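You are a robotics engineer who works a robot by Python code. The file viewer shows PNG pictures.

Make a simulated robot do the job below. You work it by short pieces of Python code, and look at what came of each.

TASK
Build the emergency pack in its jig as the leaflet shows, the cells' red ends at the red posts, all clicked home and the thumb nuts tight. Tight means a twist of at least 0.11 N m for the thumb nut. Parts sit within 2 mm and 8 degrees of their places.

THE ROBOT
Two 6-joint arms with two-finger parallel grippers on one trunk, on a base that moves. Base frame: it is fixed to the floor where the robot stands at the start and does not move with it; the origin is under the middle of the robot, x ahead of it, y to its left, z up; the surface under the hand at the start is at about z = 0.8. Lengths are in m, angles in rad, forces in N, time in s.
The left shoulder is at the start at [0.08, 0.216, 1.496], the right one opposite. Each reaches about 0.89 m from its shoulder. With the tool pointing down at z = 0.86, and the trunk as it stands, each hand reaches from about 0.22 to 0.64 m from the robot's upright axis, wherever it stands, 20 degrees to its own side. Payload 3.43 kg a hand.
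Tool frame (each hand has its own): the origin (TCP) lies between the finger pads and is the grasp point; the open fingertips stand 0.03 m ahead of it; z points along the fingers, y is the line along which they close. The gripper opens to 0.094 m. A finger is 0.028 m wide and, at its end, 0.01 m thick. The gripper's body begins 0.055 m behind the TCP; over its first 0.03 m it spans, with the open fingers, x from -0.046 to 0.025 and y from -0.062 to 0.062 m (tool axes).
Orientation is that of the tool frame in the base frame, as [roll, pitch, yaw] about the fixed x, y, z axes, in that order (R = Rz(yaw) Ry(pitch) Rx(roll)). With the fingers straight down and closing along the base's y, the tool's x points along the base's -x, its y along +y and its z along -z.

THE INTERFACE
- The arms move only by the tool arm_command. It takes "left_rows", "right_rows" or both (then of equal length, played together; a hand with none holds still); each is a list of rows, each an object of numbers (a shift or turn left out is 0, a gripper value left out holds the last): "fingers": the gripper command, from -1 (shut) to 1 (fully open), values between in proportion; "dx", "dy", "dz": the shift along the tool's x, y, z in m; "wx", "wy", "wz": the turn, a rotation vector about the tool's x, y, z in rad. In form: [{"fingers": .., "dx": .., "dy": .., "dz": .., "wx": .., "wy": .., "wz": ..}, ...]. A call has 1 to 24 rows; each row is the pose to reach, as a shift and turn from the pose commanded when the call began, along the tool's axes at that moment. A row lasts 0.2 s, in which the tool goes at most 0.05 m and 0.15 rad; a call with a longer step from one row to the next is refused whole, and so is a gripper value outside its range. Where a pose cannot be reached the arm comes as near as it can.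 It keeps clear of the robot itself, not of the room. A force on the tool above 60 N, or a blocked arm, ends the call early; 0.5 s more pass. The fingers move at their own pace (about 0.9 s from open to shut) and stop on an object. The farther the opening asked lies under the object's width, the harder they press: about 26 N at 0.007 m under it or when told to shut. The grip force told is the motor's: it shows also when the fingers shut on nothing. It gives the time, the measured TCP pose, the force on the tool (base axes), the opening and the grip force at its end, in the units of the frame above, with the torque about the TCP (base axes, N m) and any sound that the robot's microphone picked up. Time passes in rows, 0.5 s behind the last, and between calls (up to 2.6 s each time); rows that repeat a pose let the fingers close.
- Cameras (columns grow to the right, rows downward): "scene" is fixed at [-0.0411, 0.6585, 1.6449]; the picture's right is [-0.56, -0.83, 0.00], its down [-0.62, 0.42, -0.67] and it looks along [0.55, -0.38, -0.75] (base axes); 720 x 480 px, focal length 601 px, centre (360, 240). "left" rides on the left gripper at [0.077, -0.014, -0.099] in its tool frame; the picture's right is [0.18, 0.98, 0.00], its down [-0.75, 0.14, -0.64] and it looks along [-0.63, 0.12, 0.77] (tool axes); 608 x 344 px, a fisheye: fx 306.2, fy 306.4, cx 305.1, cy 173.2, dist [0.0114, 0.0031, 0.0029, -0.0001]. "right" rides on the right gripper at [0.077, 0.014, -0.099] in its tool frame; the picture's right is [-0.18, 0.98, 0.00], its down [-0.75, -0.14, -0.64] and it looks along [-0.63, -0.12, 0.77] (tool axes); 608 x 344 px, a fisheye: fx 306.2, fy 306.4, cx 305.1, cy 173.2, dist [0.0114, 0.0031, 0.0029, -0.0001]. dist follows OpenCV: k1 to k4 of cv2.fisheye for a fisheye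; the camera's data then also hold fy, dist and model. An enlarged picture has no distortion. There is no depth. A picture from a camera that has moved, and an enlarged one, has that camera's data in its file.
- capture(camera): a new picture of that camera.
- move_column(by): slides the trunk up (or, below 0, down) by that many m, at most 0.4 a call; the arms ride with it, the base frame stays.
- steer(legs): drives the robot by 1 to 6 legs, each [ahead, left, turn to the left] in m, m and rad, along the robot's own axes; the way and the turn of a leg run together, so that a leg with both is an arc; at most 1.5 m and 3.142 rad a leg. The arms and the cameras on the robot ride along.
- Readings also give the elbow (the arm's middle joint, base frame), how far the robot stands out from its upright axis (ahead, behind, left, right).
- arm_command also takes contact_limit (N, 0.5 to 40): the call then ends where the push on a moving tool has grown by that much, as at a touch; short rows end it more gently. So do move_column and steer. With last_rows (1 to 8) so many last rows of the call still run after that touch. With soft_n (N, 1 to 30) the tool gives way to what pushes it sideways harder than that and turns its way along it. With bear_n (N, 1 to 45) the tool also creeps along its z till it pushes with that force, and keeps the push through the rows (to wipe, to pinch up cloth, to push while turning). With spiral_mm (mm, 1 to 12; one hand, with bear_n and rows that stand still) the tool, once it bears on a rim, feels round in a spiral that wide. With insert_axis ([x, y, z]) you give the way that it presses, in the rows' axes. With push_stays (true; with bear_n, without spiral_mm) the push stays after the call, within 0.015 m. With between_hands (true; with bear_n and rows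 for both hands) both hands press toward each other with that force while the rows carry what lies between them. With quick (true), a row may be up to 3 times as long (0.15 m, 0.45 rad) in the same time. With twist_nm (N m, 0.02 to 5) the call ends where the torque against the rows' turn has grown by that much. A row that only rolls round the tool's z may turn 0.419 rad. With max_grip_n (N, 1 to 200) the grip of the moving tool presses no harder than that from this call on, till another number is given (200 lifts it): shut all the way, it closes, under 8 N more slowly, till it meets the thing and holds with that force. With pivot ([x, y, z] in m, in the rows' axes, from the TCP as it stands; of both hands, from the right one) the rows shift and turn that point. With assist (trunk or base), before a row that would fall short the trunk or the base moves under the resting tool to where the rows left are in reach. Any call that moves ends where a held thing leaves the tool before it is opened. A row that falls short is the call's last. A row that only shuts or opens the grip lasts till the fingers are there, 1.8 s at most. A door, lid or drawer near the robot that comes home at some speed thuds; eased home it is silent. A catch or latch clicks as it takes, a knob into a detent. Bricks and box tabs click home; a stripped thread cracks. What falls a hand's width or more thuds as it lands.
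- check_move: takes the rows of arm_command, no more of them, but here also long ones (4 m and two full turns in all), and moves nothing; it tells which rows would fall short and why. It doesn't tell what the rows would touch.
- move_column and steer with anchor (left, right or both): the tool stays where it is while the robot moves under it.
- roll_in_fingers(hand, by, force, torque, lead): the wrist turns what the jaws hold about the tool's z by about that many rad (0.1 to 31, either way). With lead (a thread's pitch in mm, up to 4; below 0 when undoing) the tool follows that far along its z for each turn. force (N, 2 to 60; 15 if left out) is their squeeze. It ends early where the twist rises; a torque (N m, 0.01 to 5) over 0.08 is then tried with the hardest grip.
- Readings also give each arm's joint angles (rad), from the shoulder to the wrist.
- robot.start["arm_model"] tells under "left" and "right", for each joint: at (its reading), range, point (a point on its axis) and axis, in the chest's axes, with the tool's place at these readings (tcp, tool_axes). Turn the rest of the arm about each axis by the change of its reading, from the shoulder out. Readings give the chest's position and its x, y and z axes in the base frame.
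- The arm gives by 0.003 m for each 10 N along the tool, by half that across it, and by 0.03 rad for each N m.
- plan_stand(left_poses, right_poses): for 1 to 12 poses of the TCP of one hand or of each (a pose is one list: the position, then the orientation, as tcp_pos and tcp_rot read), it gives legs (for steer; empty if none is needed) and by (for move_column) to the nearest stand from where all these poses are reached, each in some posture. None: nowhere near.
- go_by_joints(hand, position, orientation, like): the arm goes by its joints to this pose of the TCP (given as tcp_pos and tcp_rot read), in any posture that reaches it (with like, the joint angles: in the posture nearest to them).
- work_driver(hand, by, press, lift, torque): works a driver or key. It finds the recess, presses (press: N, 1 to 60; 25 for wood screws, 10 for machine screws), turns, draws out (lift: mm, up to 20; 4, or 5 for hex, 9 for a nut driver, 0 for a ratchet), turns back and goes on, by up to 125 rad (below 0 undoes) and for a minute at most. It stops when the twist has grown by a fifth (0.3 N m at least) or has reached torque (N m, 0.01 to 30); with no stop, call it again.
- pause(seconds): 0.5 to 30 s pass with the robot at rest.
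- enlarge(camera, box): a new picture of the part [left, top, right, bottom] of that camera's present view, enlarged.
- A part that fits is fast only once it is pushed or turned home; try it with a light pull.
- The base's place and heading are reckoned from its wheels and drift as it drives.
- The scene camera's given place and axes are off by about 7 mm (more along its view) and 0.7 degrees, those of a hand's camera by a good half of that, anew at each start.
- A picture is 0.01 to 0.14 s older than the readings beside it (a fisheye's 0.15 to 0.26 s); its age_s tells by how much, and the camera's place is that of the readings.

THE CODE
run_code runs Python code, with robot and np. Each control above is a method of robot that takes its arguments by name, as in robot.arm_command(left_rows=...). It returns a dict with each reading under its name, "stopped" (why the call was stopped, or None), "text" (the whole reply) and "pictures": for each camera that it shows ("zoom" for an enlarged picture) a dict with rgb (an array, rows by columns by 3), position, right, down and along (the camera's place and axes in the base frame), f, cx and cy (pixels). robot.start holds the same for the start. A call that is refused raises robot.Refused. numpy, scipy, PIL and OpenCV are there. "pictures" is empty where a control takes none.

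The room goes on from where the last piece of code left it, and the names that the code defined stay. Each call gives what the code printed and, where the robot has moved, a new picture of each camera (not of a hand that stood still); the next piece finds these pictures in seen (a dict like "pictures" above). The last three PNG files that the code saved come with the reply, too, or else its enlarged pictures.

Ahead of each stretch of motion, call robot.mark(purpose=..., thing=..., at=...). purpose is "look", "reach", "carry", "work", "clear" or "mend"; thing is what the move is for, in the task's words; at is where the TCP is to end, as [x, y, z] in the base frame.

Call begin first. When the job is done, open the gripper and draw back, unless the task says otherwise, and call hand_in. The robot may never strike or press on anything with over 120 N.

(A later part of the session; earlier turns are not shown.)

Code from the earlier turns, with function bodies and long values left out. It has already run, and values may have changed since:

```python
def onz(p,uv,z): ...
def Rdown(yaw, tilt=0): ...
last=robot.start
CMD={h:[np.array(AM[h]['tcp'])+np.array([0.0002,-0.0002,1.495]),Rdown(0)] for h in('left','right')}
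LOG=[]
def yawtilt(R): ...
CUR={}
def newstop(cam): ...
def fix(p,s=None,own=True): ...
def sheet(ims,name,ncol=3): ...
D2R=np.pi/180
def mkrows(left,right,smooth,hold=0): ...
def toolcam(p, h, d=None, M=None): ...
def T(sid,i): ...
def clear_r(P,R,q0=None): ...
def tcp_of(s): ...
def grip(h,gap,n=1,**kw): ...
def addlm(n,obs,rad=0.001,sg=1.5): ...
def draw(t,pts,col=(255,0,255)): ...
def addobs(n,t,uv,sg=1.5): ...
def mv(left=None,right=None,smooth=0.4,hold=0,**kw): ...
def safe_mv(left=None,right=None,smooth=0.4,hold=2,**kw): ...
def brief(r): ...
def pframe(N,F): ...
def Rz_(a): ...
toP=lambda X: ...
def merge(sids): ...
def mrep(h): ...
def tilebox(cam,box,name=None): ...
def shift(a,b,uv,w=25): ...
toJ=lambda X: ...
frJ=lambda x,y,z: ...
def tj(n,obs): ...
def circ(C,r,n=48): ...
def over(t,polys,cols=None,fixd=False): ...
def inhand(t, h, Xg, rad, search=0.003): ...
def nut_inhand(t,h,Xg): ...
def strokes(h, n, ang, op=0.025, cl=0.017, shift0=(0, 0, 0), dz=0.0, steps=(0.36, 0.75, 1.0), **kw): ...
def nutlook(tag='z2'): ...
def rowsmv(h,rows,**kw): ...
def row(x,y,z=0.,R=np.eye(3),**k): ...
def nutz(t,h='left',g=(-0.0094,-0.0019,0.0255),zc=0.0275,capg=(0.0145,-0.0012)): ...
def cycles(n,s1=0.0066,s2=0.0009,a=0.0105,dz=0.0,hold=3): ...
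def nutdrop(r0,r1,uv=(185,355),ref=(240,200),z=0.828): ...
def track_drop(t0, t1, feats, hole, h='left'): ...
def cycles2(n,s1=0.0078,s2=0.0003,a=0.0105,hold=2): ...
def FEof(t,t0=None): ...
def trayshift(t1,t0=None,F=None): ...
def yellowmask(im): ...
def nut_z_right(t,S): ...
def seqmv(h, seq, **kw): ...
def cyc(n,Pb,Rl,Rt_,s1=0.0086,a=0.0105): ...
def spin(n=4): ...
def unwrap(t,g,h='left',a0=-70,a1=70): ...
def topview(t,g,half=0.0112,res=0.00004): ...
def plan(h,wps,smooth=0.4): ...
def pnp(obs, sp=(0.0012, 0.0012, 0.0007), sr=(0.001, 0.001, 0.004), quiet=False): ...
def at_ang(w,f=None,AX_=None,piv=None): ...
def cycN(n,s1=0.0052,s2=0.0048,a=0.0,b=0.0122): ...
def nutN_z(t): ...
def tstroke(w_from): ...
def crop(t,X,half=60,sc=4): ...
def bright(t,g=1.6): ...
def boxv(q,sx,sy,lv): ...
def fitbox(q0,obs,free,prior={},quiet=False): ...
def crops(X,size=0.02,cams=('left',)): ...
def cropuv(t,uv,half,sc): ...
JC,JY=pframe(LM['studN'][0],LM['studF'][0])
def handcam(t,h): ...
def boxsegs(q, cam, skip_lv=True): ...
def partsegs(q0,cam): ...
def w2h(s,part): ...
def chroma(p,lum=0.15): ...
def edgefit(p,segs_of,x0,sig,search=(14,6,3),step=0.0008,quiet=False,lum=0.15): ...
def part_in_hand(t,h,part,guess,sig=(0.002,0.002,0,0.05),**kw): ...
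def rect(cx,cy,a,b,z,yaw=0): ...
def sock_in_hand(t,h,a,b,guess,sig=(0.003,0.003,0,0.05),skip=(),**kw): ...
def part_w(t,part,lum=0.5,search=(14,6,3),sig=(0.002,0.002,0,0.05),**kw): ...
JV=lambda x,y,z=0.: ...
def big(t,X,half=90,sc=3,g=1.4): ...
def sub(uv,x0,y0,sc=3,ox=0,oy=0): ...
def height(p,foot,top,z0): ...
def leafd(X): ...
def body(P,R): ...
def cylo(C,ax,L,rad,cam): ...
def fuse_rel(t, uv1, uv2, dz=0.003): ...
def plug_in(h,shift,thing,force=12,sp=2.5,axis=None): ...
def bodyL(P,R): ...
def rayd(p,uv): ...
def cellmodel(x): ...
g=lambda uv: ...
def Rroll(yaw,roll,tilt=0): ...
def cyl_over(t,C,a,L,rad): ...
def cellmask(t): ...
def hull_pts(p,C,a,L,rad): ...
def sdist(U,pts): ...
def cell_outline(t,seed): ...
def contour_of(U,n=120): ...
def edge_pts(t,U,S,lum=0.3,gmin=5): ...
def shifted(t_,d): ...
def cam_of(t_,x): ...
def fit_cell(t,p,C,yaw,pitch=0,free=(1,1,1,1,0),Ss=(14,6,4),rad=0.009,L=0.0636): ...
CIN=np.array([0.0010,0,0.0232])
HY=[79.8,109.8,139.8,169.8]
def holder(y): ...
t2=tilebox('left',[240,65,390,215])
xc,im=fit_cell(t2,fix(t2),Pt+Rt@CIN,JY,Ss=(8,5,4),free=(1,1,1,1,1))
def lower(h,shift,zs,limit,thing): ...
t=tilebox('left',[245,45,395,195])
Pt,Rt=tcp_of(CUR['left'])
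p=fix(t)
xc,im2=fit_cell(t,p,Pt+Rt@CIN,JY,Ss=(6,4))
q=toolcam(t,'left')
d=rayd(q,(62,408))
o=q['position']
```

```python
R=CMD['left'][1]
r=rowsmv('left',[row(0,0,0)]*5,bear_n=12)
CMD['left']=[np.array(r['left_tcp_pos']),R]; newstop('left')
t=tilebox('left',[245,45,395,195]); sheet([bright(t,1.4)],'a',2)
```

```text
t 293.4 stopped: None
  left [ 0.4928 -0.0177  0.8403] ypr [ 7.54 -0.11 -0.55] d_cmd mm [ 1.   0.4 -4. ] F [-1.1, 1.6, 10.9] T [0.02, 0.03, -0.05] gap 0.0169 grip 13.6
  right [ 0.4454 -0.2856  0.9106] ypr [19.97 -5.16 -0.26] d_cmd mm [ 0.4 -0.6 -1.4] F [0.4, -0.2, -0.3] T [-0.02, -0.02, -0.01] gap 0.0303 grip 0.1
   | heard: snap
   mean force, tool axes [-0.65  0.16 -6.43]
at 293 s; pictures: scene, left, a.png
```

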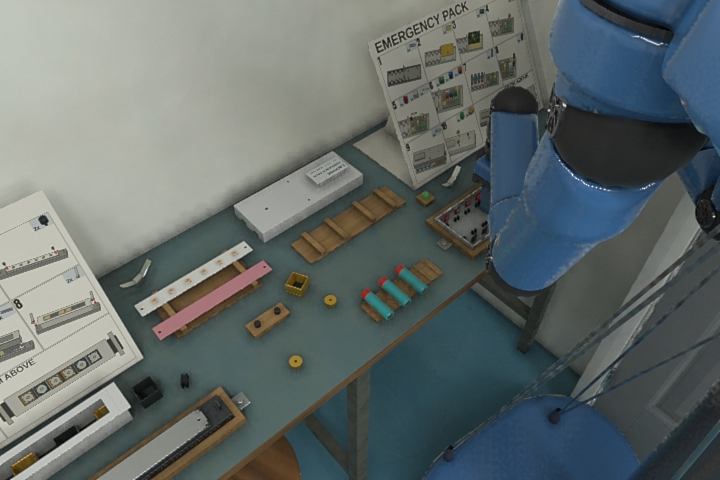

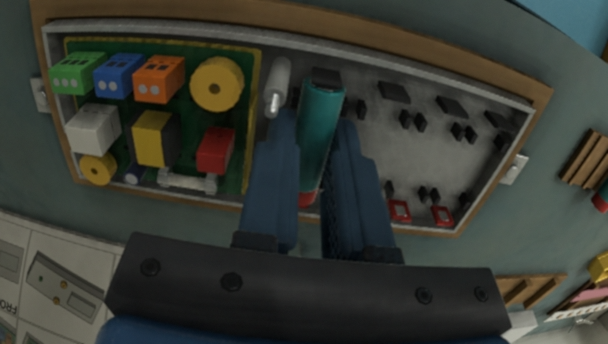

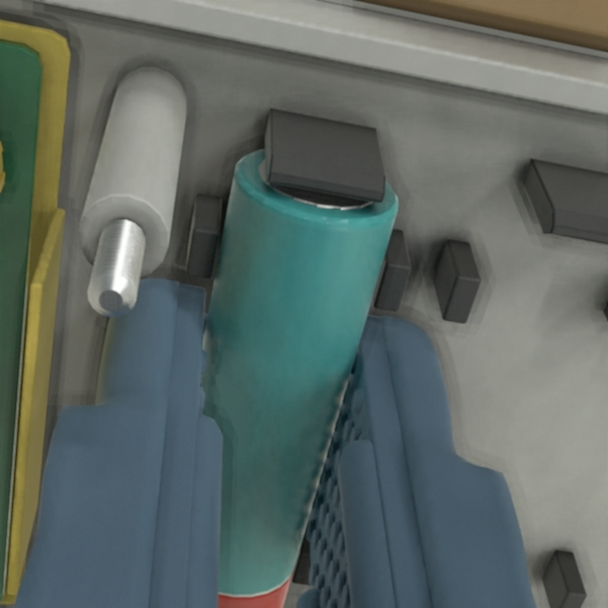

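```python
CB=np.array([-np.sin(0.1294),np.cos(0.1294),0]); CAX=np.array([np.cos(0.1294),np.sin(0.1294),0])
CELLS=[np.array([0.4401,0.1828,0.8128])+0.040*k*CB for k in range(4)]
def to_cell(k,gapopen=0.0215):
    P,R=CMD['left']; Rc=Rdown(0.1294); Pc=CELLS[k]+0.0007*CAX+[0,0,0.0275]; Ph=Pc+[0,0,0.020]
    robot.mark(purpose='clear',thing='cell',at=[float(P[0]),float(P[1]),0.868])
    grip('left',gapopen)
    robot.mark(purpose='reach',thing='cell',at=[float(v) for v in Pc])
    up=P+R@np.array([0,0,-0.024])
    wl=[dict(P=up,R=R,v=0.09),dict(P=(up+Ph)/2+[0,0,0.007],R=Rc,v=0.2,gap=0.030),dict(P=Ph+[0.003,-0.02,0.004],R=Rc,v=0.2),dict(P=Ph,R=Rc,v=0.1)]
    r=safe_mv(left=wl)
    t=tilebox('left',[247,38,387,178]); Pt,Rt=tcp_of(CUR['left'])
    xc,im=fit_cell(t,fix(t),CELLS[k],0.1294,Ss=(20,10,5,4)); ct=Rt.T@(xc[:3]-Pt); print('cell in tool',ct*1000,Pt)
    return ct,im
ct,im=to_cell(1); sheet([im],'a',2)
```

```text
t 295.0 stopped: None
  left [ 0.4929 -0.0184  0.8397] ypr [ 7.65  0.06 -0.32] d_cmd mm [ 0.1 -0.7 -0.6] F [0.0, -0.1, -0.5] T [-0.02, 0.04, 0.0] gap 0.0218 grip 0.2
  right [ 0.4453 -0.2866  0.9101] ypr [19.97 -5.04 -0.15] d_cmd mm [ 0.3 -1.6 -1.9] F [0.0, -0.3, 0.2] T [0.0, 0.01, -0.04] gap 0.0303 grip 0.1
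t 297.5 stopped: None
  left [0.4326 0.2226 0.853 ] ypr [ 7.65  0.06 -0.32] d_cmd mm [-3.   0.  -7.3] F [0.5, 0.0, -0.1] T [0.03, 0.0, 0.0] gap 0.0298 grip 0.1
  right [ 0.4452 -0.2866  0.91  ] ypr [19.97 -5.04 -0.15] d_cmd mm [ 0.2 -1.6 -2. ] F [0.1, 0.2, -0.8] T [-0.02, -0.02, 0.0] gap 0.0303 grip 0.0
cell [436.33 221.27 812.96] [7.55 0.  ] med 0.09
cell in tool [-1.6367 -2.4976 39.0009] [0.4343 0.2238 0.8519]
at 298 s; pictures: scene, left, a.png
```

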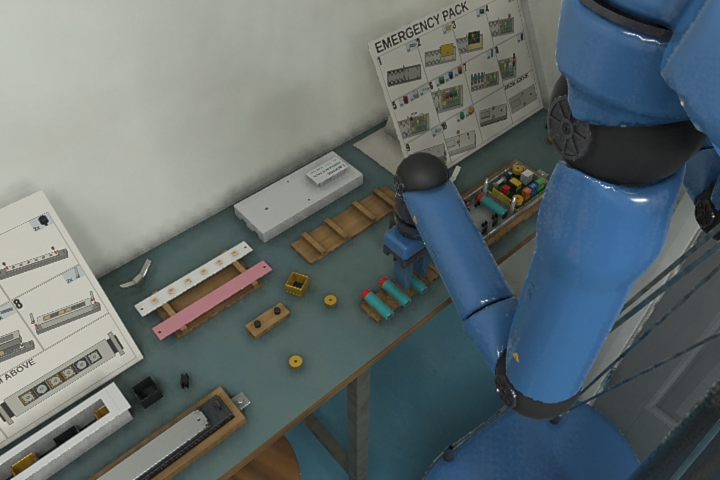

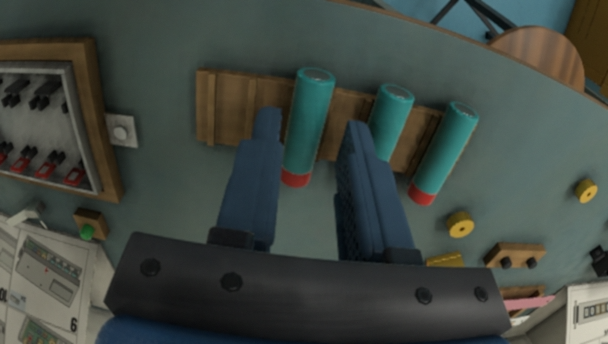

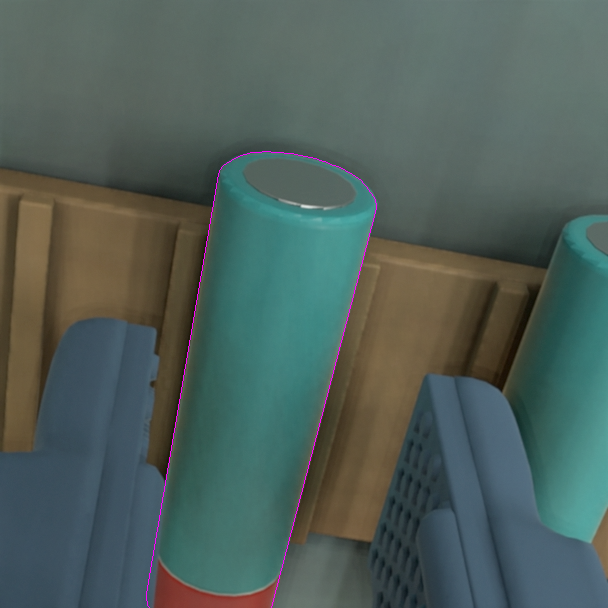

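```python
print(last['left_joint angles'])
def resync(h,off=(0,0,0)): CMD[h][0]=np.array(last[h+'_tcp_pos'])+np.array(off)
resync('left',(0.0003,0.0003,0.0012))
def take_cell(ct,depth=0.0027):
    P,R=CMD['left']
    mv(left=[dict(P=P+R@(ct-[0.0007,0,0.030-depth]),R=R,v=0.05)],hold=1)
    grip('left',0,max_grip_n=22); newstop('left')
    t=tilebox('left',[240,65,390,215]); Pt,Rt=tcp_of(CUR['left'])
    xc,im=fit_cell(t,fix(t),Pt+Rt@np.array([0.0007,0,0.030-depth]),yawtilt(Rt)[0]*D2R,Ss=(10,5,4)); c=Rt.T@(xc[:3]-Pt); print('in tool',c*1000); return c,im
CIN,im=take_cell(ct,0.0026); sheet([im],'a',2)
```

```text
[-0.197, -0.173, 0.0, 2.016, 0.005, -1.841, 0.33]
t 298.6 stopped: None
  left [0.4369 0.2207 0.8429] ypr [ 7.65  0.06 -0.32] d_cmd mm [ 1.4 -0.   0.3] F [-1.1, 0.5, 0.1] T [0.01, -0.01, 0.01] gap 0.0298 grip 0.0
  right [ 0.4452 -0.2866  0.91  ] ypr [19.97 -5.04 -0.15] d_cmd mm [ 0.2 -1.6 -2. ] F [0.7, -0.2, 0.9] T [-0.03, -0.02, -0.03] gap 0.0303 grip 0.0
t 299.6 stopped: None
  left [0.4379 0.2223 0.8403] ypr [ 7.65  0.06 -0.32] d_cmd mm [ 2.4  1.6 -2.3] F [0.4, 0.2, -0.2] T [0.0, -0.01, 0.0] gap 0.017 grip 21.0
  right [ 0.4452 -0.2866  0.9101] ypr [19.97 -5.04 -0.15] d_cmd mm [ 0.2 -1.6 -1.9] F [-0.2, 0.2, -0.6] T [-0.01, 0.04, -0.01] gap 0.0303 grip 0.1
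cell [436.25 220.72 812.32] [7.61 0.  ] med 0.52
in tool [ 0.3931  0.0096 28.0411]
at 300 s; pictures: scene, left, a.png
```

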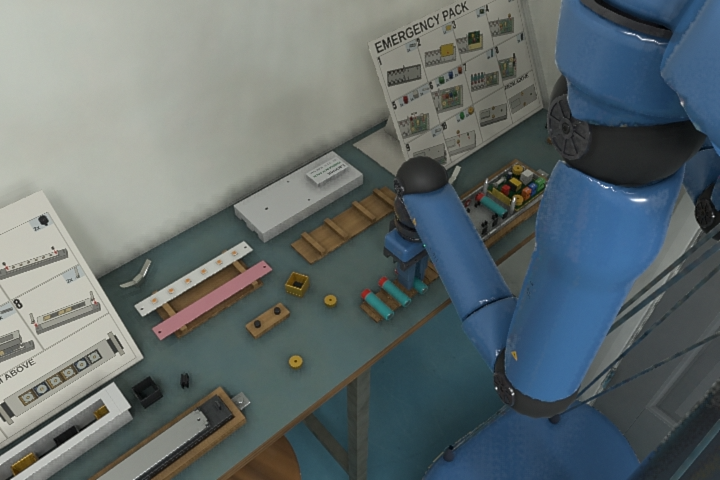

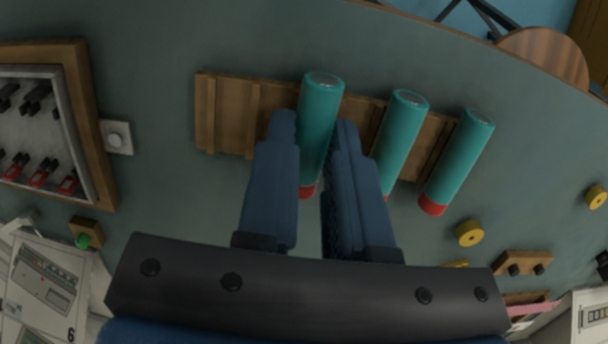

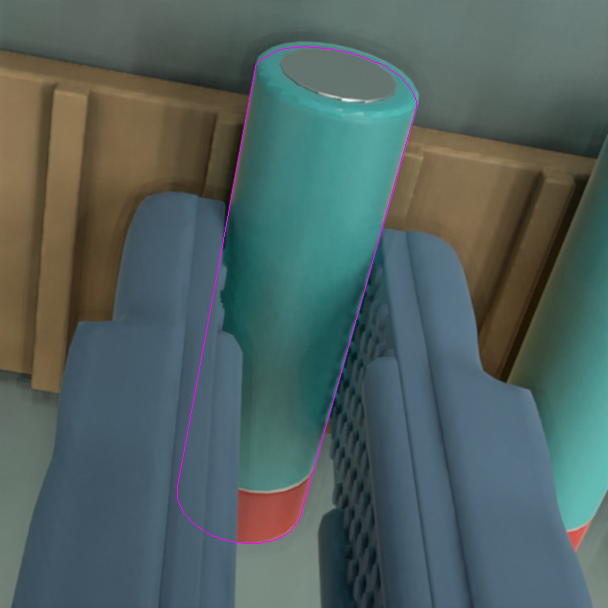

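```python
t=CUR['left']['tiles'][-1]; Pt,Rt=tcp_of(CUR['left'])
xc,im=fit_cell(t,fix(t),Pt+Rt@np.array([0.0016,0,0.0272]),yawtilt(Rt)[0]*D2R,Ss=(5,3,3)); CIN=Rt.T@(xc[:3]-Pt); print(CIN*1000)
def carry_cell(k,roll,lift=0.026):
    P,R=CMD['left']; Rh=Rroll(JY,roll*D2R)
    Sc=frJ(-0.7,HY[k],817); Ph=Sc+[0,0,0.019]-Rh@CIN+[0,0,0.001]
    robot.mark(purpose='carry',thing='cell',at=[float(v) for v in Ph-[0,0,0.020]])
    wl=[dict(P=P+[0,0,lift],R=R,v=0.09),dict(P=Ph+[-0.005,0.025,0.006],R=Rh,v=0.18),dict(P=Ph,R=Rh,v=0.08)]
    seqs,a=mkrows(wl,None,0.4,0); print([toJ(p_+R_@CIN).round(0).tolist() for p_,R_,f in seqs['left']])
    r=safe_mv(left=wl)
    t=tilebox('left',[250,25,390,165]); t2=tilebox('left',[240,65,390,215]); Pt,Rt=tcp_of(CUR['left'])
    xc,im=fit_cell(t2,fix(t2),Pt+Rt@CIN,JY,Ss=(5,3,3)); print('in tool',Rt.T@(xc[:3]-Pt)*1000,toJ(xc[:3]),yawtilt(Rt))
    sheet([bright(t,1.5),over(t,holder(HY[k])+holder(HY[k]-30)),im],'a',2); return t,xc
t,xc=carry_cell(3,12)
```

```text
cell [435.36 220.48 813.1 ] [7.59 0.  ] med 0.25
[ 1.3099 -0.1142 27.2578]
[[-27.0, 323.0, 820.0], [-26.0, 320.0, 832.0], [-23.0, 303.0, 840.0], [-17.0, 272.0, 842.0], [-11.0, 239.0, 842.0], [-5.0, 208.0, 842.0], [-2.0, 185.0, 840.0], [-1.0, 174.0, 838.0], [-1.0, 170.0, 837.0]]
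t 301.9 stopped: None
  left [0.4851 0.0673 0.863 ] ypr [ 7.83  0.11 11.78] d_cmd mm [ 2.9  0.3 -0.7] F [0.6, 0.1, 0.6] T [0.0, -0.03, 0.0] gap 0.017 grip 20.8
  right [ 0.4453 -0.2867  0.9099] ypr [19.97 -5.04 -0.15] d_cmd mm [ 0.3 -1.7 -2.1] F [0.0, 0.5, -0.3] T [0.0, 0.0, -0.01] gap 0.0303 grip 0.0
cell [484.28  73.54 835.44] [7.57 0.  ] med 0.5
in tool [ 1.0861  0.1052 27.8353] [  3.53 170.46 835.44] [ 7.6545  0.1223 11.8218]
at 302 s; pictures: scene, left, a.png
```

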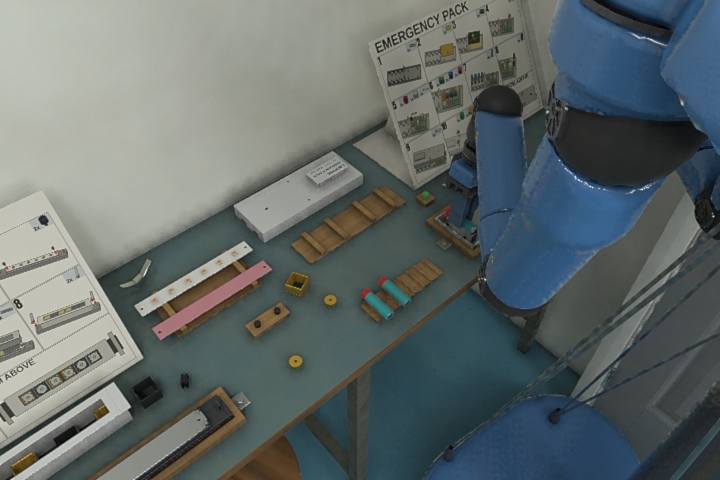

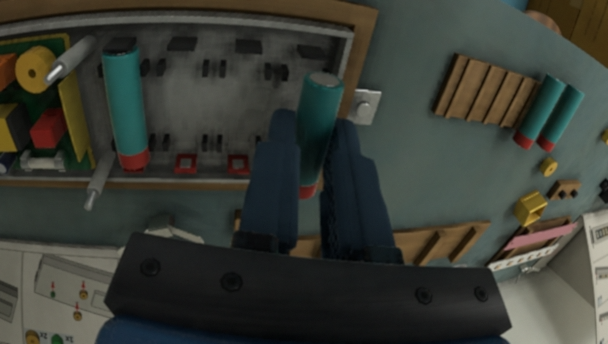

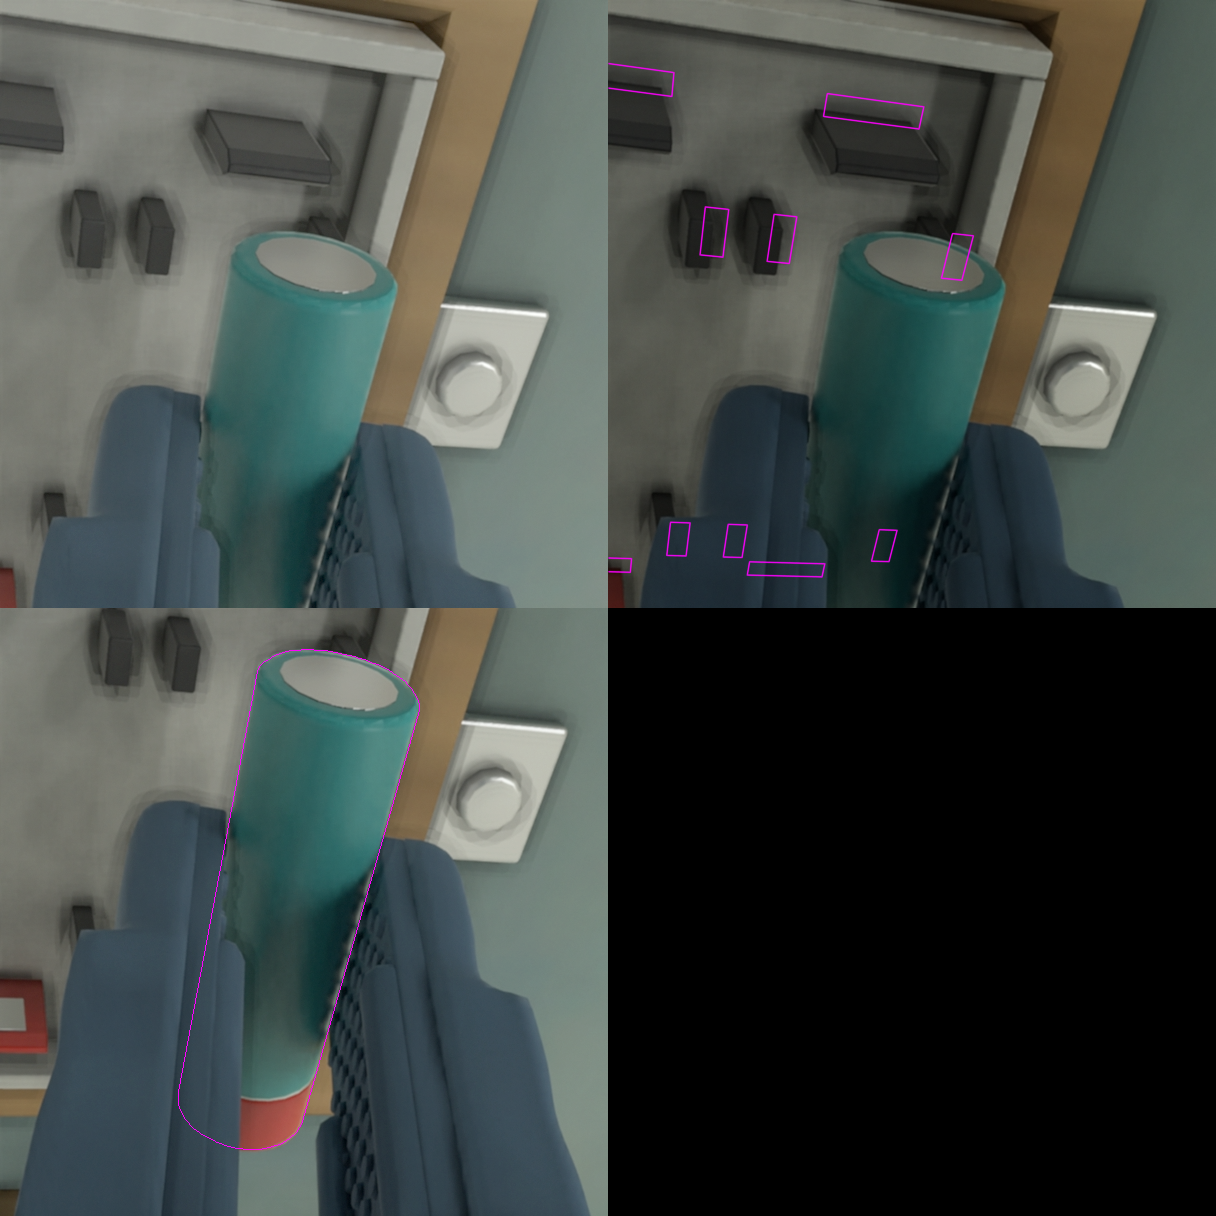

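```python
p=fix(t)
print('post foot',[toJ(onz(p,uv,0.807)) for uv in[(208,110),(302,122),(54,88)]])
print('post top',[toJ(onz(p,uv,0.8205)) for uv in[(230,173),(331,185)]])
print('clips',[toJ(onz(p,uv,0.8172)) for uv in[(91,244),(160,250)]])
print('wall',[toJ(onz(p,uv,0.816)) for uv in[(437,80),(413,78)]])
tc=tilebox('left',[70,25,215,180]); xs,im=fit_cell(tc,fix(tc),frJ(0.5,78,817),JY,Ss=(14,6,3),free=(1,1,1,1,1)); print(toJ(xs[:3]))
sheet([im],'a',2)
```

```text
post foot [array([-33.86, 162.84, 807.  ]), array([-33.92, 174.57, 807.  ]), array([-34.02, 144.67, 807.  ])]
post top [array([-31.46, 163.29, 820.5 ]), array([-31.46, 175.25, 820.5 ])]
clips [array([-20.39, 149.26, 817.2 ]), array([-20.49, 157.42, 817.2 ])]
wall [array([-42.97, 186.39, 816.  ]), array([-42.81, 183.49, 816.  ])]
cell [494.18 -17.72 815.81] [7.45 0.15] med 0.37
[  1.37  78.69 815.81]
at 302 s; pictures: a.png
```

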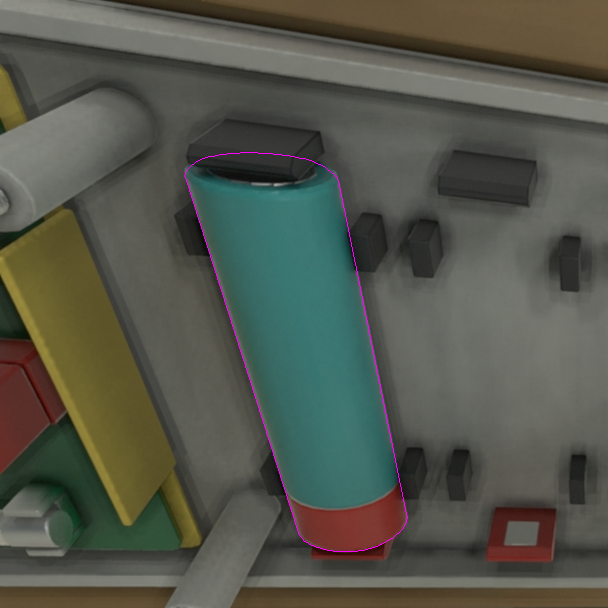

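```python
def seat_cell(shift,h0):
    r=lower('left',shift,[1.5,4,8,h0-7.5],4,'cell')
    if r['stopped']: return r
    P,R=CMD['left']
    r=rowsmv('left',[row(0,0,-z/1000,R=R.T) for z in(3,6,8.5,10.5,12,13.5,15)],contact_limit=17)
    CMD['left'][1]=R; newstop('left'); return r
r=seat_cell(JV(-2.0,-1.7),19.5)
t=tilebox('left',[245,45,395,195]); sheet([bright(t,1.4)],'a',2)
```

```text
t 303.1 stopped: None
  left [0.4832 0.0666 0.851 ] ypr [ 7.65  0.17 11.84] d_cmd mm [ 2.8  1.6 -0.7] F [-0.7, 0.0, -0.2] T [0.01, 0.03, 0.04] gap 0.017 grip 21.1
  right [ 0.4453 -0.2866  0.91  ] ypr [19.97 -5.04 -0.15] d_cmd mm [ 0.3 -1.6 -2. ] F [0.0, 0.2, -0.4] T [0.03, 0.04, -0.01] gap 0.0303 grip 0.1
t 305.2 stopped: stopped in row 7 (left hand): the force on the tool changed by as much as was asked; the commanded pose now lies on the row's line, as far along as the tool got
  left [0.4816 0.0654 0.8426] ypr [ 7.71  0.06 12.3 ] d_cmd mm [0. 0. 0.] F [-0.7, 0.0, 1.9] T [0.07, 0.08, 0.06] gap 0.017 grip 21.7
  right [ 0.4447 -0.2856  0.9111] ypr [19.97 -5.04 -0.15] d_cmd mm [-0.3 -0.6 -0.9] F [0.0, 0.5, 0.2] T [-0.02, 0.03, 0.04] gap 0.0303 grip 0.0
   | heard: snap
at 305 s; pictures: scene, left, a.png
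```

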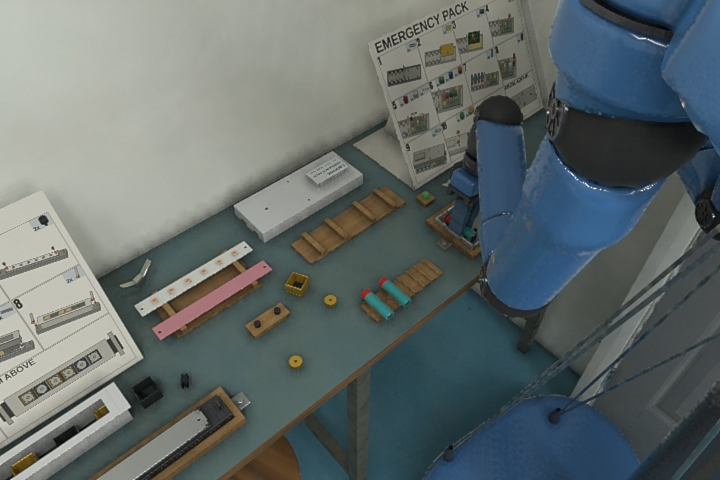

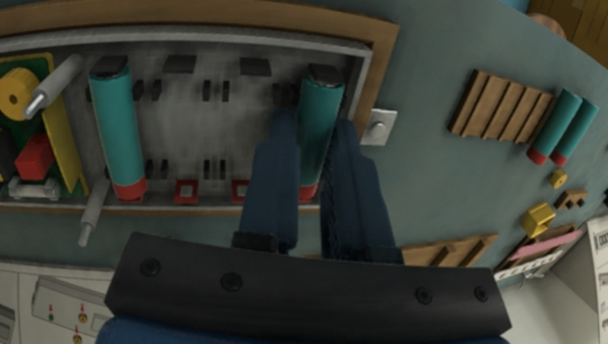

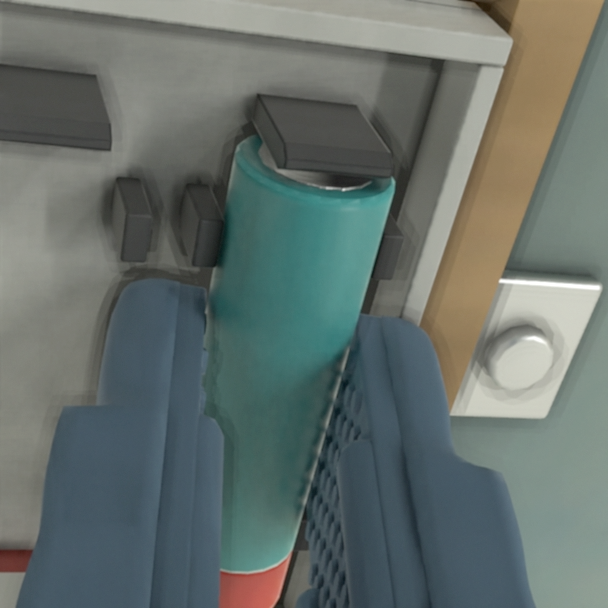

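```python
ct,im=to_cell(2,0.021); sheet([im],'a',2)
```

```text
t 306.1 stopped: None
  left [0.4821 0.065  0.8428] ypr [ 7.83  0.   11.44] d_cmd mm [ 0.5 -0.4  0.2] F [0.0, -1.6, 2.5] T [0.01, 0.0, -0.03] gap 0.0205 grip 0.1
  right [ 0.4452 -0.2857  0.9108] ypr [19.97 -5.04 -0.15] d_cmd mm [ 0.2 -0.7 -1.2] F [-0.3, -0.3, 0.5] T [-0.01, -0.01, -0.01] gap 0.0303 grip 0.1
t 308.5 stopped: None
  left [0.4302 0.2622 0.8597] ypr [ 7.65  0.   -0.26] d_cmd mm [-0.3 -0.  -0.6] F [-0.1, 0.6, 0.1] T [-0.01, 0.01, -0.05] gap 0.0297 grip 0.1
  right [ 0.4452 -0.2856  0.9108] ypr [19.97 -5.04 -0.15] d_cmd mm [ 0.2 -0.6 -1.2] F [-0.1, 0.2, -0.3] T [-0.01, 0.01, -0.02] gap 0.0303 grip 0.1
cell [431.66 260.96 813.15] [7.45 0.  ] med 0.03
cell in tool [ 0.5868 -0.1931 46.1388] [0.4322 0.2615 0.8593]
at 309 s; pictures: scene, left, a.png
```

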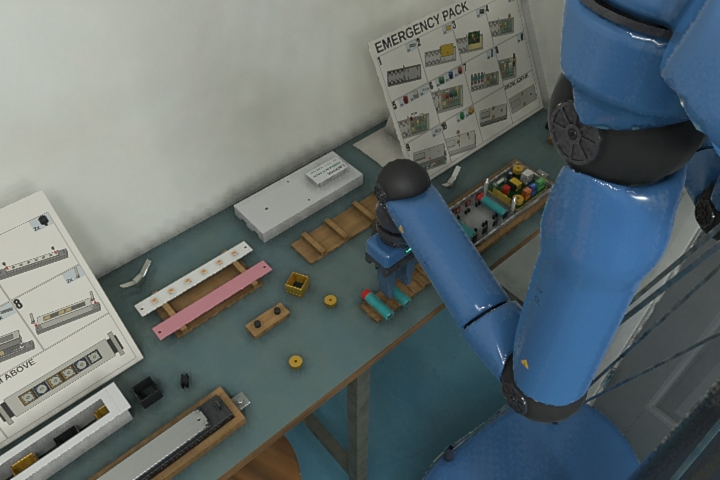

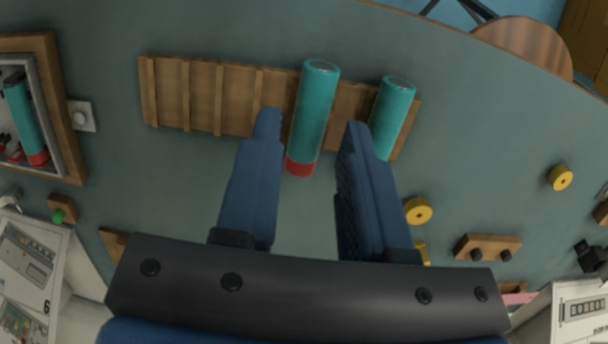

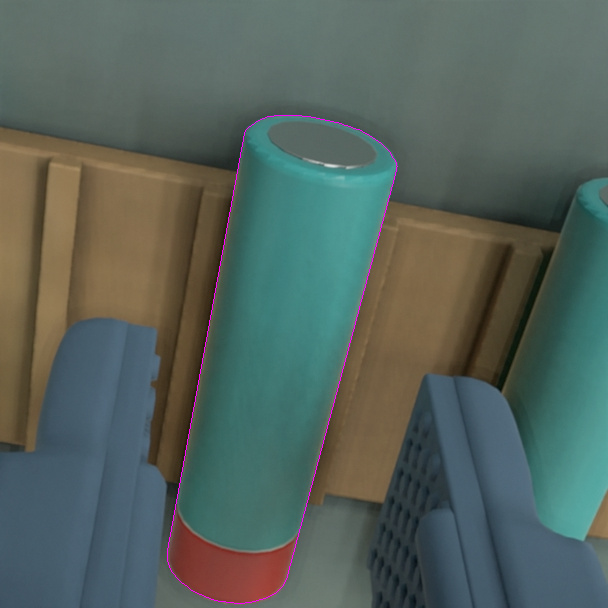

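```python
CIN,im=take_cell(ct,0.0027)
t=CUR['left']['tiles'][-1]; Pt,Rt=tcp_of(CUR['left'])
assert last['left_finger_gap']>0.016
xc,im=fit_cell(t,fix(t),Pt+Rt@(CIN+[0.0005,0,-0.0004]),yawtilt(Rt)[0]*D2R,Ss=(5,3,3)); CIN=Rt.T@(xc[:3]-Pt); print(CIN*1000)
t,xc=carry_cell(1,0,lift=0.028)
```

```text
t 309.6 stopped: None
  left [0.4325 0.2617 0.8396] ypr [ 7.77  0.   -0.26] d_cmd mm [ 1.9 -0.3 -1.9] F [0.3, 0.4, 0.4] T [-0.01, 0.01, -0.01] gap 0.0297 grip 0.1
  right [ 0.4452 -0.2857  0.9108] ypr [19.97 -5.04 -0.15] d_cmd mm [ 0.2 -0.7 -1.2] F [0.5, 0.6, -0.5] T [-0.01, 0.0, -0.03] gap 0.0303 grip 0.0
t 310.6 stopped: None
  left [0.4326 0.2617 0.8395] ypr [ 7.77  0.   -0.26] d_cmd mm [ 2.  -0.3 -2. ] F [-0.5, -0.2, 0.6] T [0.01, 0.03, 0.0] gap 0.0168 grip 21.4
  right [ 0.4452 -0.2857  0.9108] ypr [19.97 -5.04 -0.15] d_cmd mm [ 0.2 -0.7 -1.2] F [0.0, -0.8, -0.8] T [-0.01, 0.0, 0.02] gap 0.0303 grip 0.1
cell [430.87 261.58 813.57] [7.81 0.  ] med 0.91
in tool [ 0.1612  0.0588 28.0732]
cell [429.96 261.33 814.38] [7.76 0.  ] med 0.47
[ 1.0927 -0.074  27.2685]
[[-26.0, 364.0, 819.0], [-26.0, 363.0, 831.0], [-24.0, 348.0, 840.0], [-21.0, 317.0, 842.0], [-18.0, 283.0, 842.0], [-14.0, 248.0, 843.0], [-10.0, 214.0, 843.0], [-7.0, 179.0, 843.0], [-4.0, 147.0, 842.0], [-2.0, 125.0, 840.0], [-1.0, 114.0, 838.0], [-1.0, 110.0, 837.0]]
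t 313.5 stopped: None
  left [0.4902 0.0125 0.8665] ypr [ 7.6  -0.11 -0.38] d_cmd mm [ 1.1 -0.6  2.2] F [0.2, 0.9, -0.1] T [0.04, 0.01, 0.0] gap 0.0168 grip 21.5
  right [ 0.4451 -0.2848  0.9089] ypr [19.97 -5.04 -0.15] d_cmd mm [ 0.1  0.2 -3.1] F [0.7, 0.2, 0.4] T [0.0, 0.01, 0.02] gap 0.0303 grip 0.1
cell [489.08  12.92 837.51] [7.74 0.  ] med 0.52
in tool [ 0.8231  0.1254 27.912 ] [  0.33 109.74 837.51] [ 7.6268 -0.099  -0.2771]
at 314 s; pictures: scene, left, a.png
```

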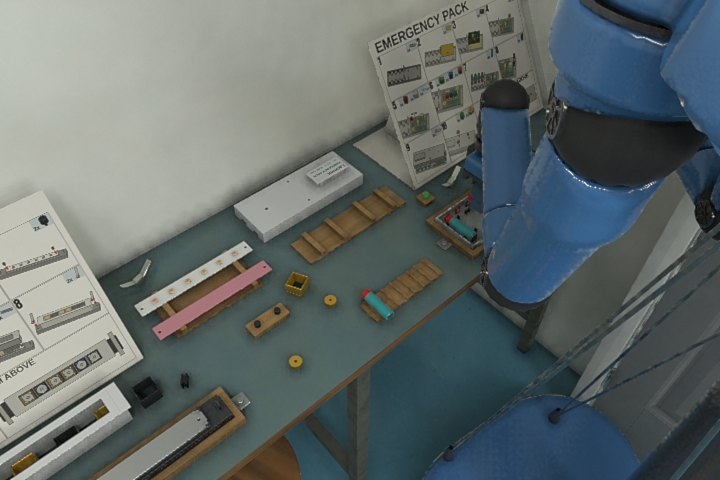

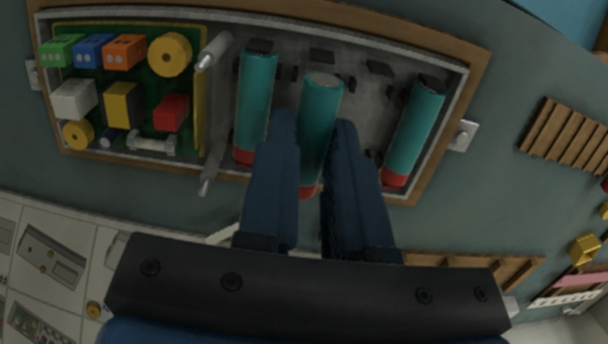

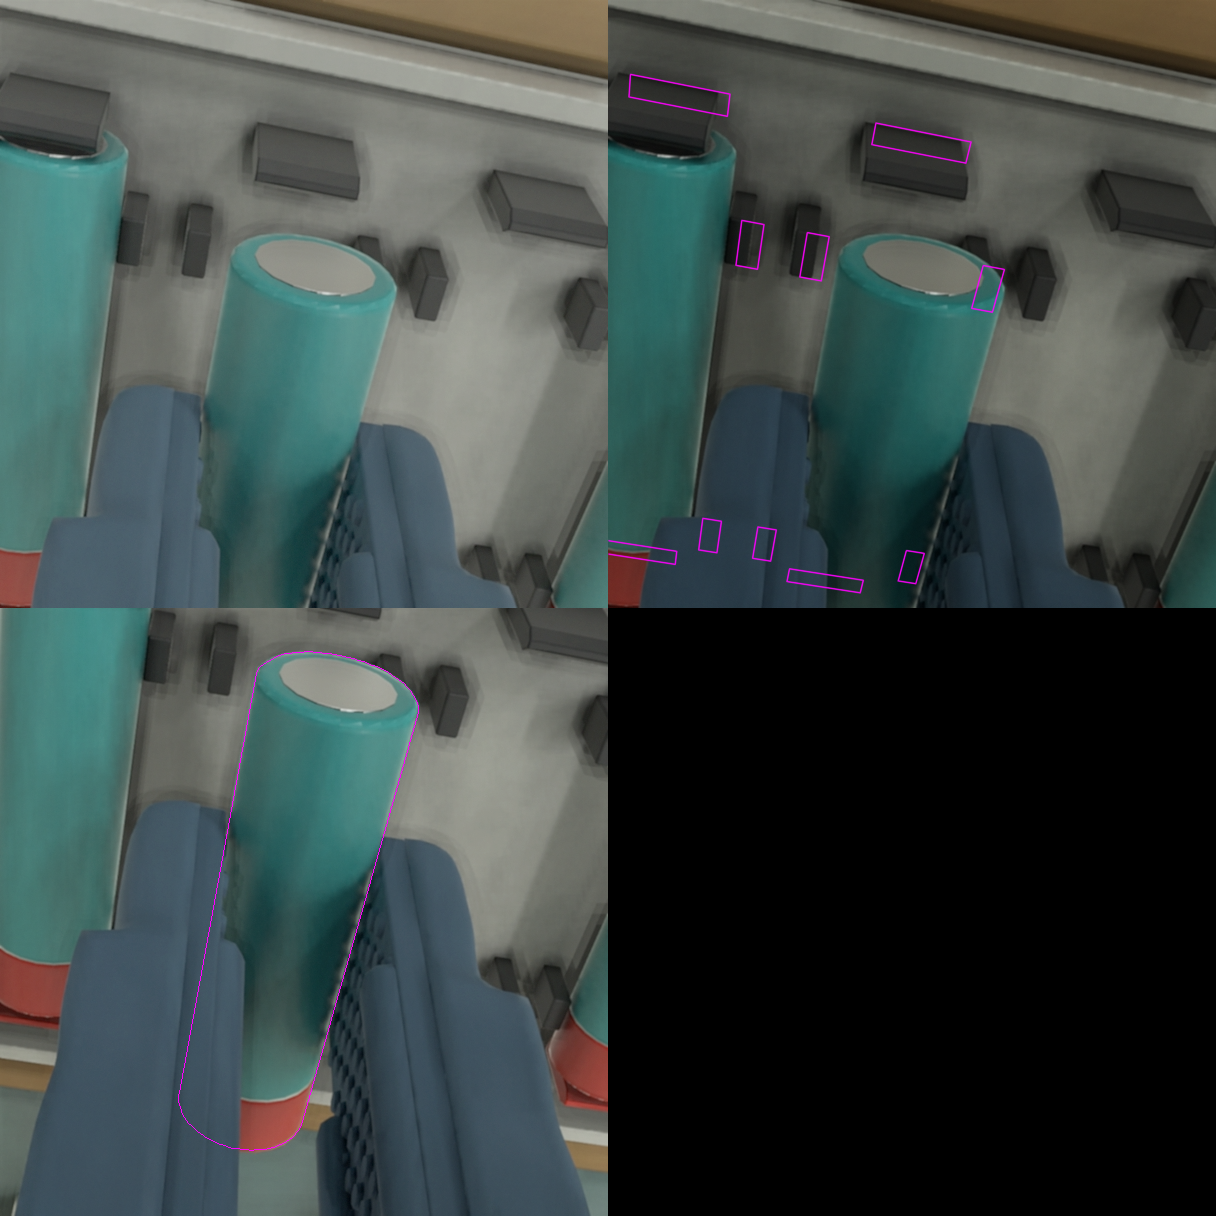

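```python
p=fix(t); F=np.array([toJ(onz(p,uv,0.807)) for uv in[(258,123),(352,140)]]); print(F,[toJ(onz(p,uv,0.8172)) for uv in[(195,255),(429,298)]])
tgt=F.mean(0)[:2]+[35.9-0.7,0]; cur=toJ(xc[:3]); sh=tgt-cur[:2]; print(tgt,cur,sh)
assert np.abs(sh).max()<3
r=seat_cell(JV(*sh),21)
t=tilebox('left',[245,45,395,195]); sheet([bright(t,1.4)],'a',2)
```

```text
[[-35.64 102.67 807.  ]
 [-35.83 114.47 807.  ]] [array([-21.95,  97.46, 817.2 ]), array([-21.97, 127.23, 817.2 ])]
[ -0.535 108.57 ] [  0.33 109.74 837.51] [-0.865 -1.17 ]
t 314.7 stopped: None
  left [0.4886 0.0118 0.8513] ypr [ 7.65  0.06 -0.32] d_cmd mm [0.2 0.  0.5] F [1.0, 0.6, -0.9] T [-0.01, 0.02, 0.01] gap 0.0168 grip 20.4
  right [ 0.4451 -0.2848  0.9089] ypr [19.97 -5.04 -0.15] d_cmd mm [ 0.1  0.2 -3.1] F [-0.9, 0.2, 0.1] T [-0.02, 0.02, 0.01] gap 0.0303 grip 0.0
t 317.1 stopped: stopped in row 7 (left hand): the force on the tool changed by as much as was asked; the commanded pose now lies on the row's line, as far along as the tool got
  left [0.4891 0.011  0.8436] ypr [ 7.65  0.06 -0.32] d_cmd mm [0. 0. 0.] F [0.0, 0.5, 0.4] T [0.0, 0.03, 0.01] gap 0.0168 grip 20.8
  right [ 0.4449 -0.2847  0.9092] ypr [19.97 -5.04 -0.15] d_cmd mm [-0.1  0.3 -2.8] F [0.3, -0.3, 0.3] T [0.01, 0.02, 0.01] gap 0.0303 grip 0.1
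   | heard: snap
at 317 s; pictures: scene, left, a.png
```

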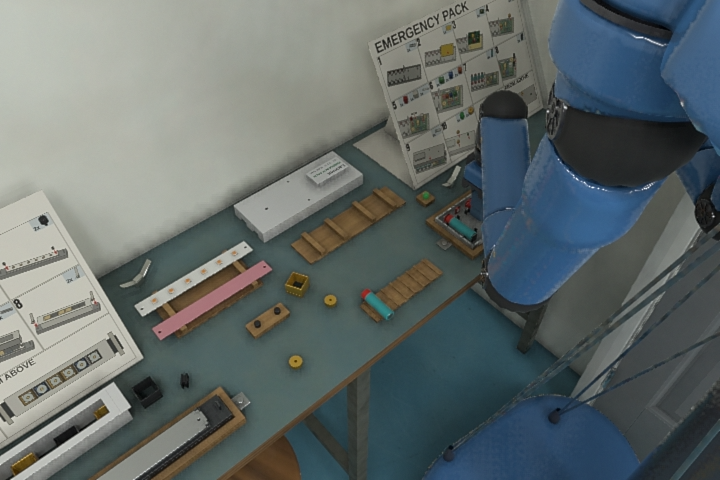

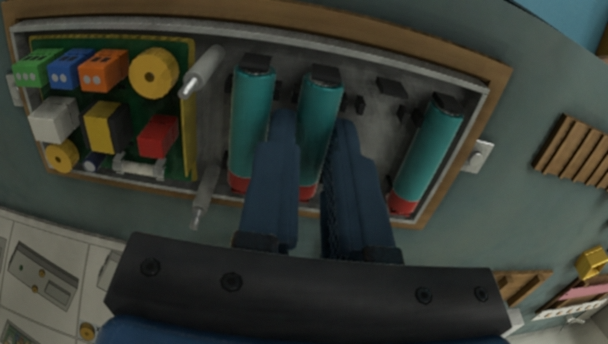

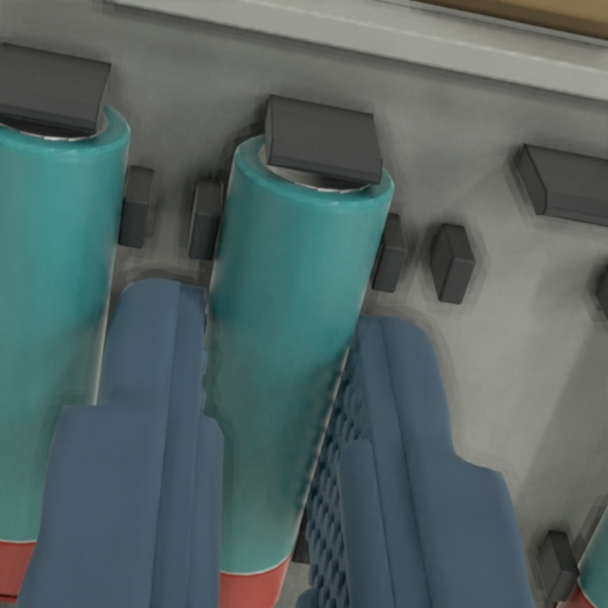

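```python
ct,im=to_cell(3,0.0208); sheet([im],'a',2)
```

```text
t 318.0 stopped: None
  left [0.4898 0.0107 0.843 ] ypr [ 7.65  0.06 -0.21] d_cmd mm [ 0.7 -0.3 -0.6] F [1.1, 1.2, -0.2] T [0.03, 0.0, 0.01] gap 0.0208 grip 0.0
  right [ 0.4448 -0.2866  0.9095] ypr [19.97 -5.04 -0.15] d_cmd mm [-0.2 -1.6 -2.5] F [-0.2, 0.0, 0.4] T [0.0, -0.01, -0.03] gap 0.0303 grip 0.0
t 320.8 stopped: None
  left [0.4258 0.3015 0.8595] ypr [ 7.6   0.   -0.26] d_cmd mm [ 0.5 -0.4 -0.8] F [-0.2, 0.2, 1.0] T [0.01, 0.01, -0.04] gap 0.0298 grip 0.0
  right [ 0.4444 -0.285   0.9108] ypr [19.97 -5.04 -0.15] d_cmd mm [-0.6 -0.  -1.2] F [-0.1, -0.9, 0.2] T [0.01, -0.03, -0.03] gap 0.0303 grip 0.1
cell [426.02 300.06 813.81] [7.47 0.  ] med 0.03
cell in tool [-0.6299 -0.6818 44.9644] [0.4253 0.3009 0.8588]
at 321 s; pictures: scene, left, a.png
```

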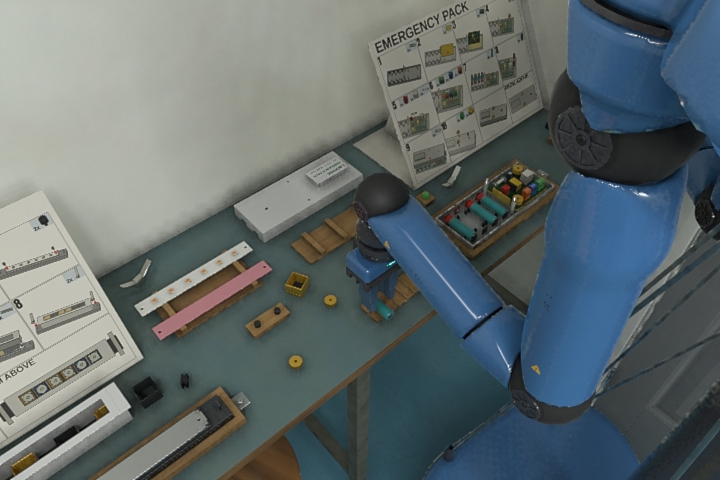

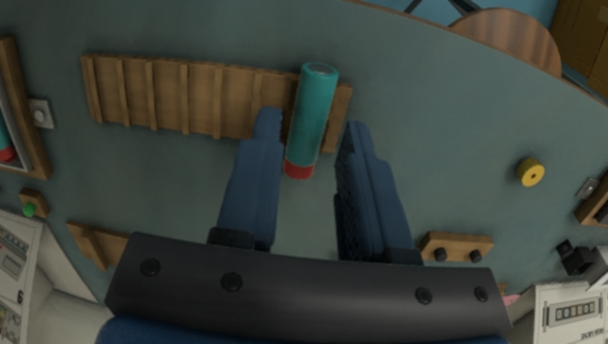

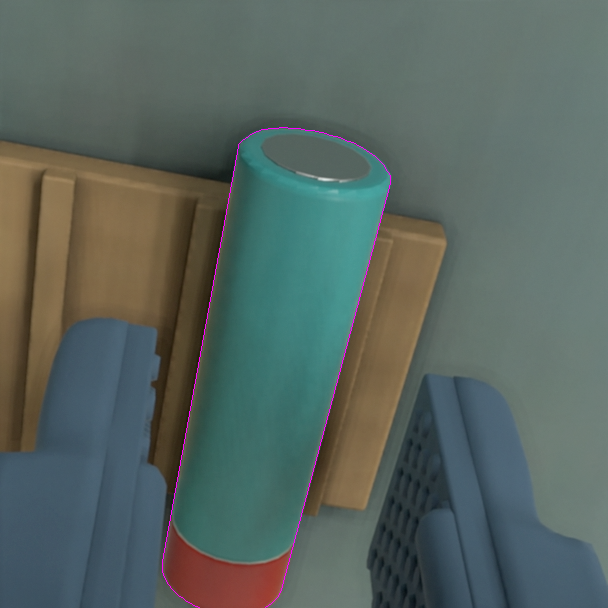

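```python
LP={}; LP['c4']=tilebox('left',[9,185,54,230]); ND={}; ND['c4']=tilebox('left',[506,147,556,197]); GL={}; GL['c4']=tilebox('left',[545,230,600,285])
sheet([bright(LP['c4'],1.5),bright(GL['c4'],1.8)],'b',2)
CIN,im=take_cell(ct,0.0027)
t=CUR['left']['tiles'][-1]; Pt,Rt=tcp_of(CUR['left'])
assert last['left_finger_gap']>0.016
xc,im=fit_cell(t,fix(t),Pt+Rt@(CIN+[0.0005,0,-0.0004]),yawtilt(Rt)[0]*D2R,Ss=(5,3,3)); CIN=Rt.T@(xc[:3]-Pt); print(CIN*1000)
HY=[79.0,109.0,139.0,169.0]
t,xc=carry_cell(2,0,lift=0.028)
```

```text
t 321.9 stopped: None
  left [0.4258 0.3011 0.8411] ypr [ 7.71  0.06 -0.26] d_cmd mm [-0.9 -0.3 -1.5] F [-0.3, -0.1, -0.3] T [-0.01, -0.02, 0.02] gap 0.0298 grip 0.1
  right [ 0.4444 -0.285   0.9107] ypr [19.97 -5.04 -0.15] d_cmd mm [-0.6 -0.  -1.3] F [0.2, 0.4, -0.1] T [0.03, -0.02, -0.01] gap 0.0303 grip 0.0
t 322.9 stopped: None
  left [0.4258 0.3011 0.8408] ypr [ 7.71  0.11 -0.26] d_cmd mm [-0.9 -0.3 -1.8] F [-0.5, 0.3, 0.8] T [0.0, 0.02, 0.0] gap 0.0167 grip 21.2
  right [ 0.4443 -0.285   0.9108] ypr [19.97 -5.04 -0.15] d_cmd mm [-0.7 -0.  -1.2] F [0.7, -0.8, 0.5] T [-0.02, -0.02, -0.01] gap 0.0303 grip 0.1
cell [426.45 301.41 812.23] [7.56 0.  ] med 0.95
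in tool [ 0.6953 -0.0699 27.3071]
cell [425.59 301.28 812.91] [7.76 0.  ] med 0.34
[ 1.5703 -0.0882 26.6217]
[[-25.0, 404.0, 821.0], [-25.0, 402.0, 833.0], [-23.0, 385.0, 842.0], [-20.0, 353.0, 844.0], [-17.0, 318.0, 844.0], [-14.0, 282.0, 844.0], [-10.0, 247.0, 843.0], [-7.0, 211.0, 843.0], [-4.0, 178.0, 843.0], [-2.0, 155.0, 840.0], [-1.0, 143.0, 838.0], [-1.0, 139.0, 837.0]]
t 325.9 stopped: None
  left [0.4853 0.0434 0.863 ] ypr [ 7.71  0.06 -0.26] d_cmd mm [-0.5  1.3 -0.6] F [-0.2, -0.2, -1.5] T [-0.02, 0.01, -0.02] gap 0.0167 grip 21.2
  right [ 0.4444 -0.285   0.9107] ypr [19.97 -5.04 -0.15] d_cmd mm [-0.6 -0.  -1.3] F [0.4, -0.1, 0.0] T [0.02, -0.01, 0.0] gap 0.0303 grip 0.0
cell [485.16  42.77 836.27] [7.58 0.  ] med 0.48
in tool [ 1.4882  0.0125 26.8028] [  0.36 139.84 836.27] [ 7.6028  0.079  -0.3111]
at 326 s; pictures: scene, left, b.png, a.png
```

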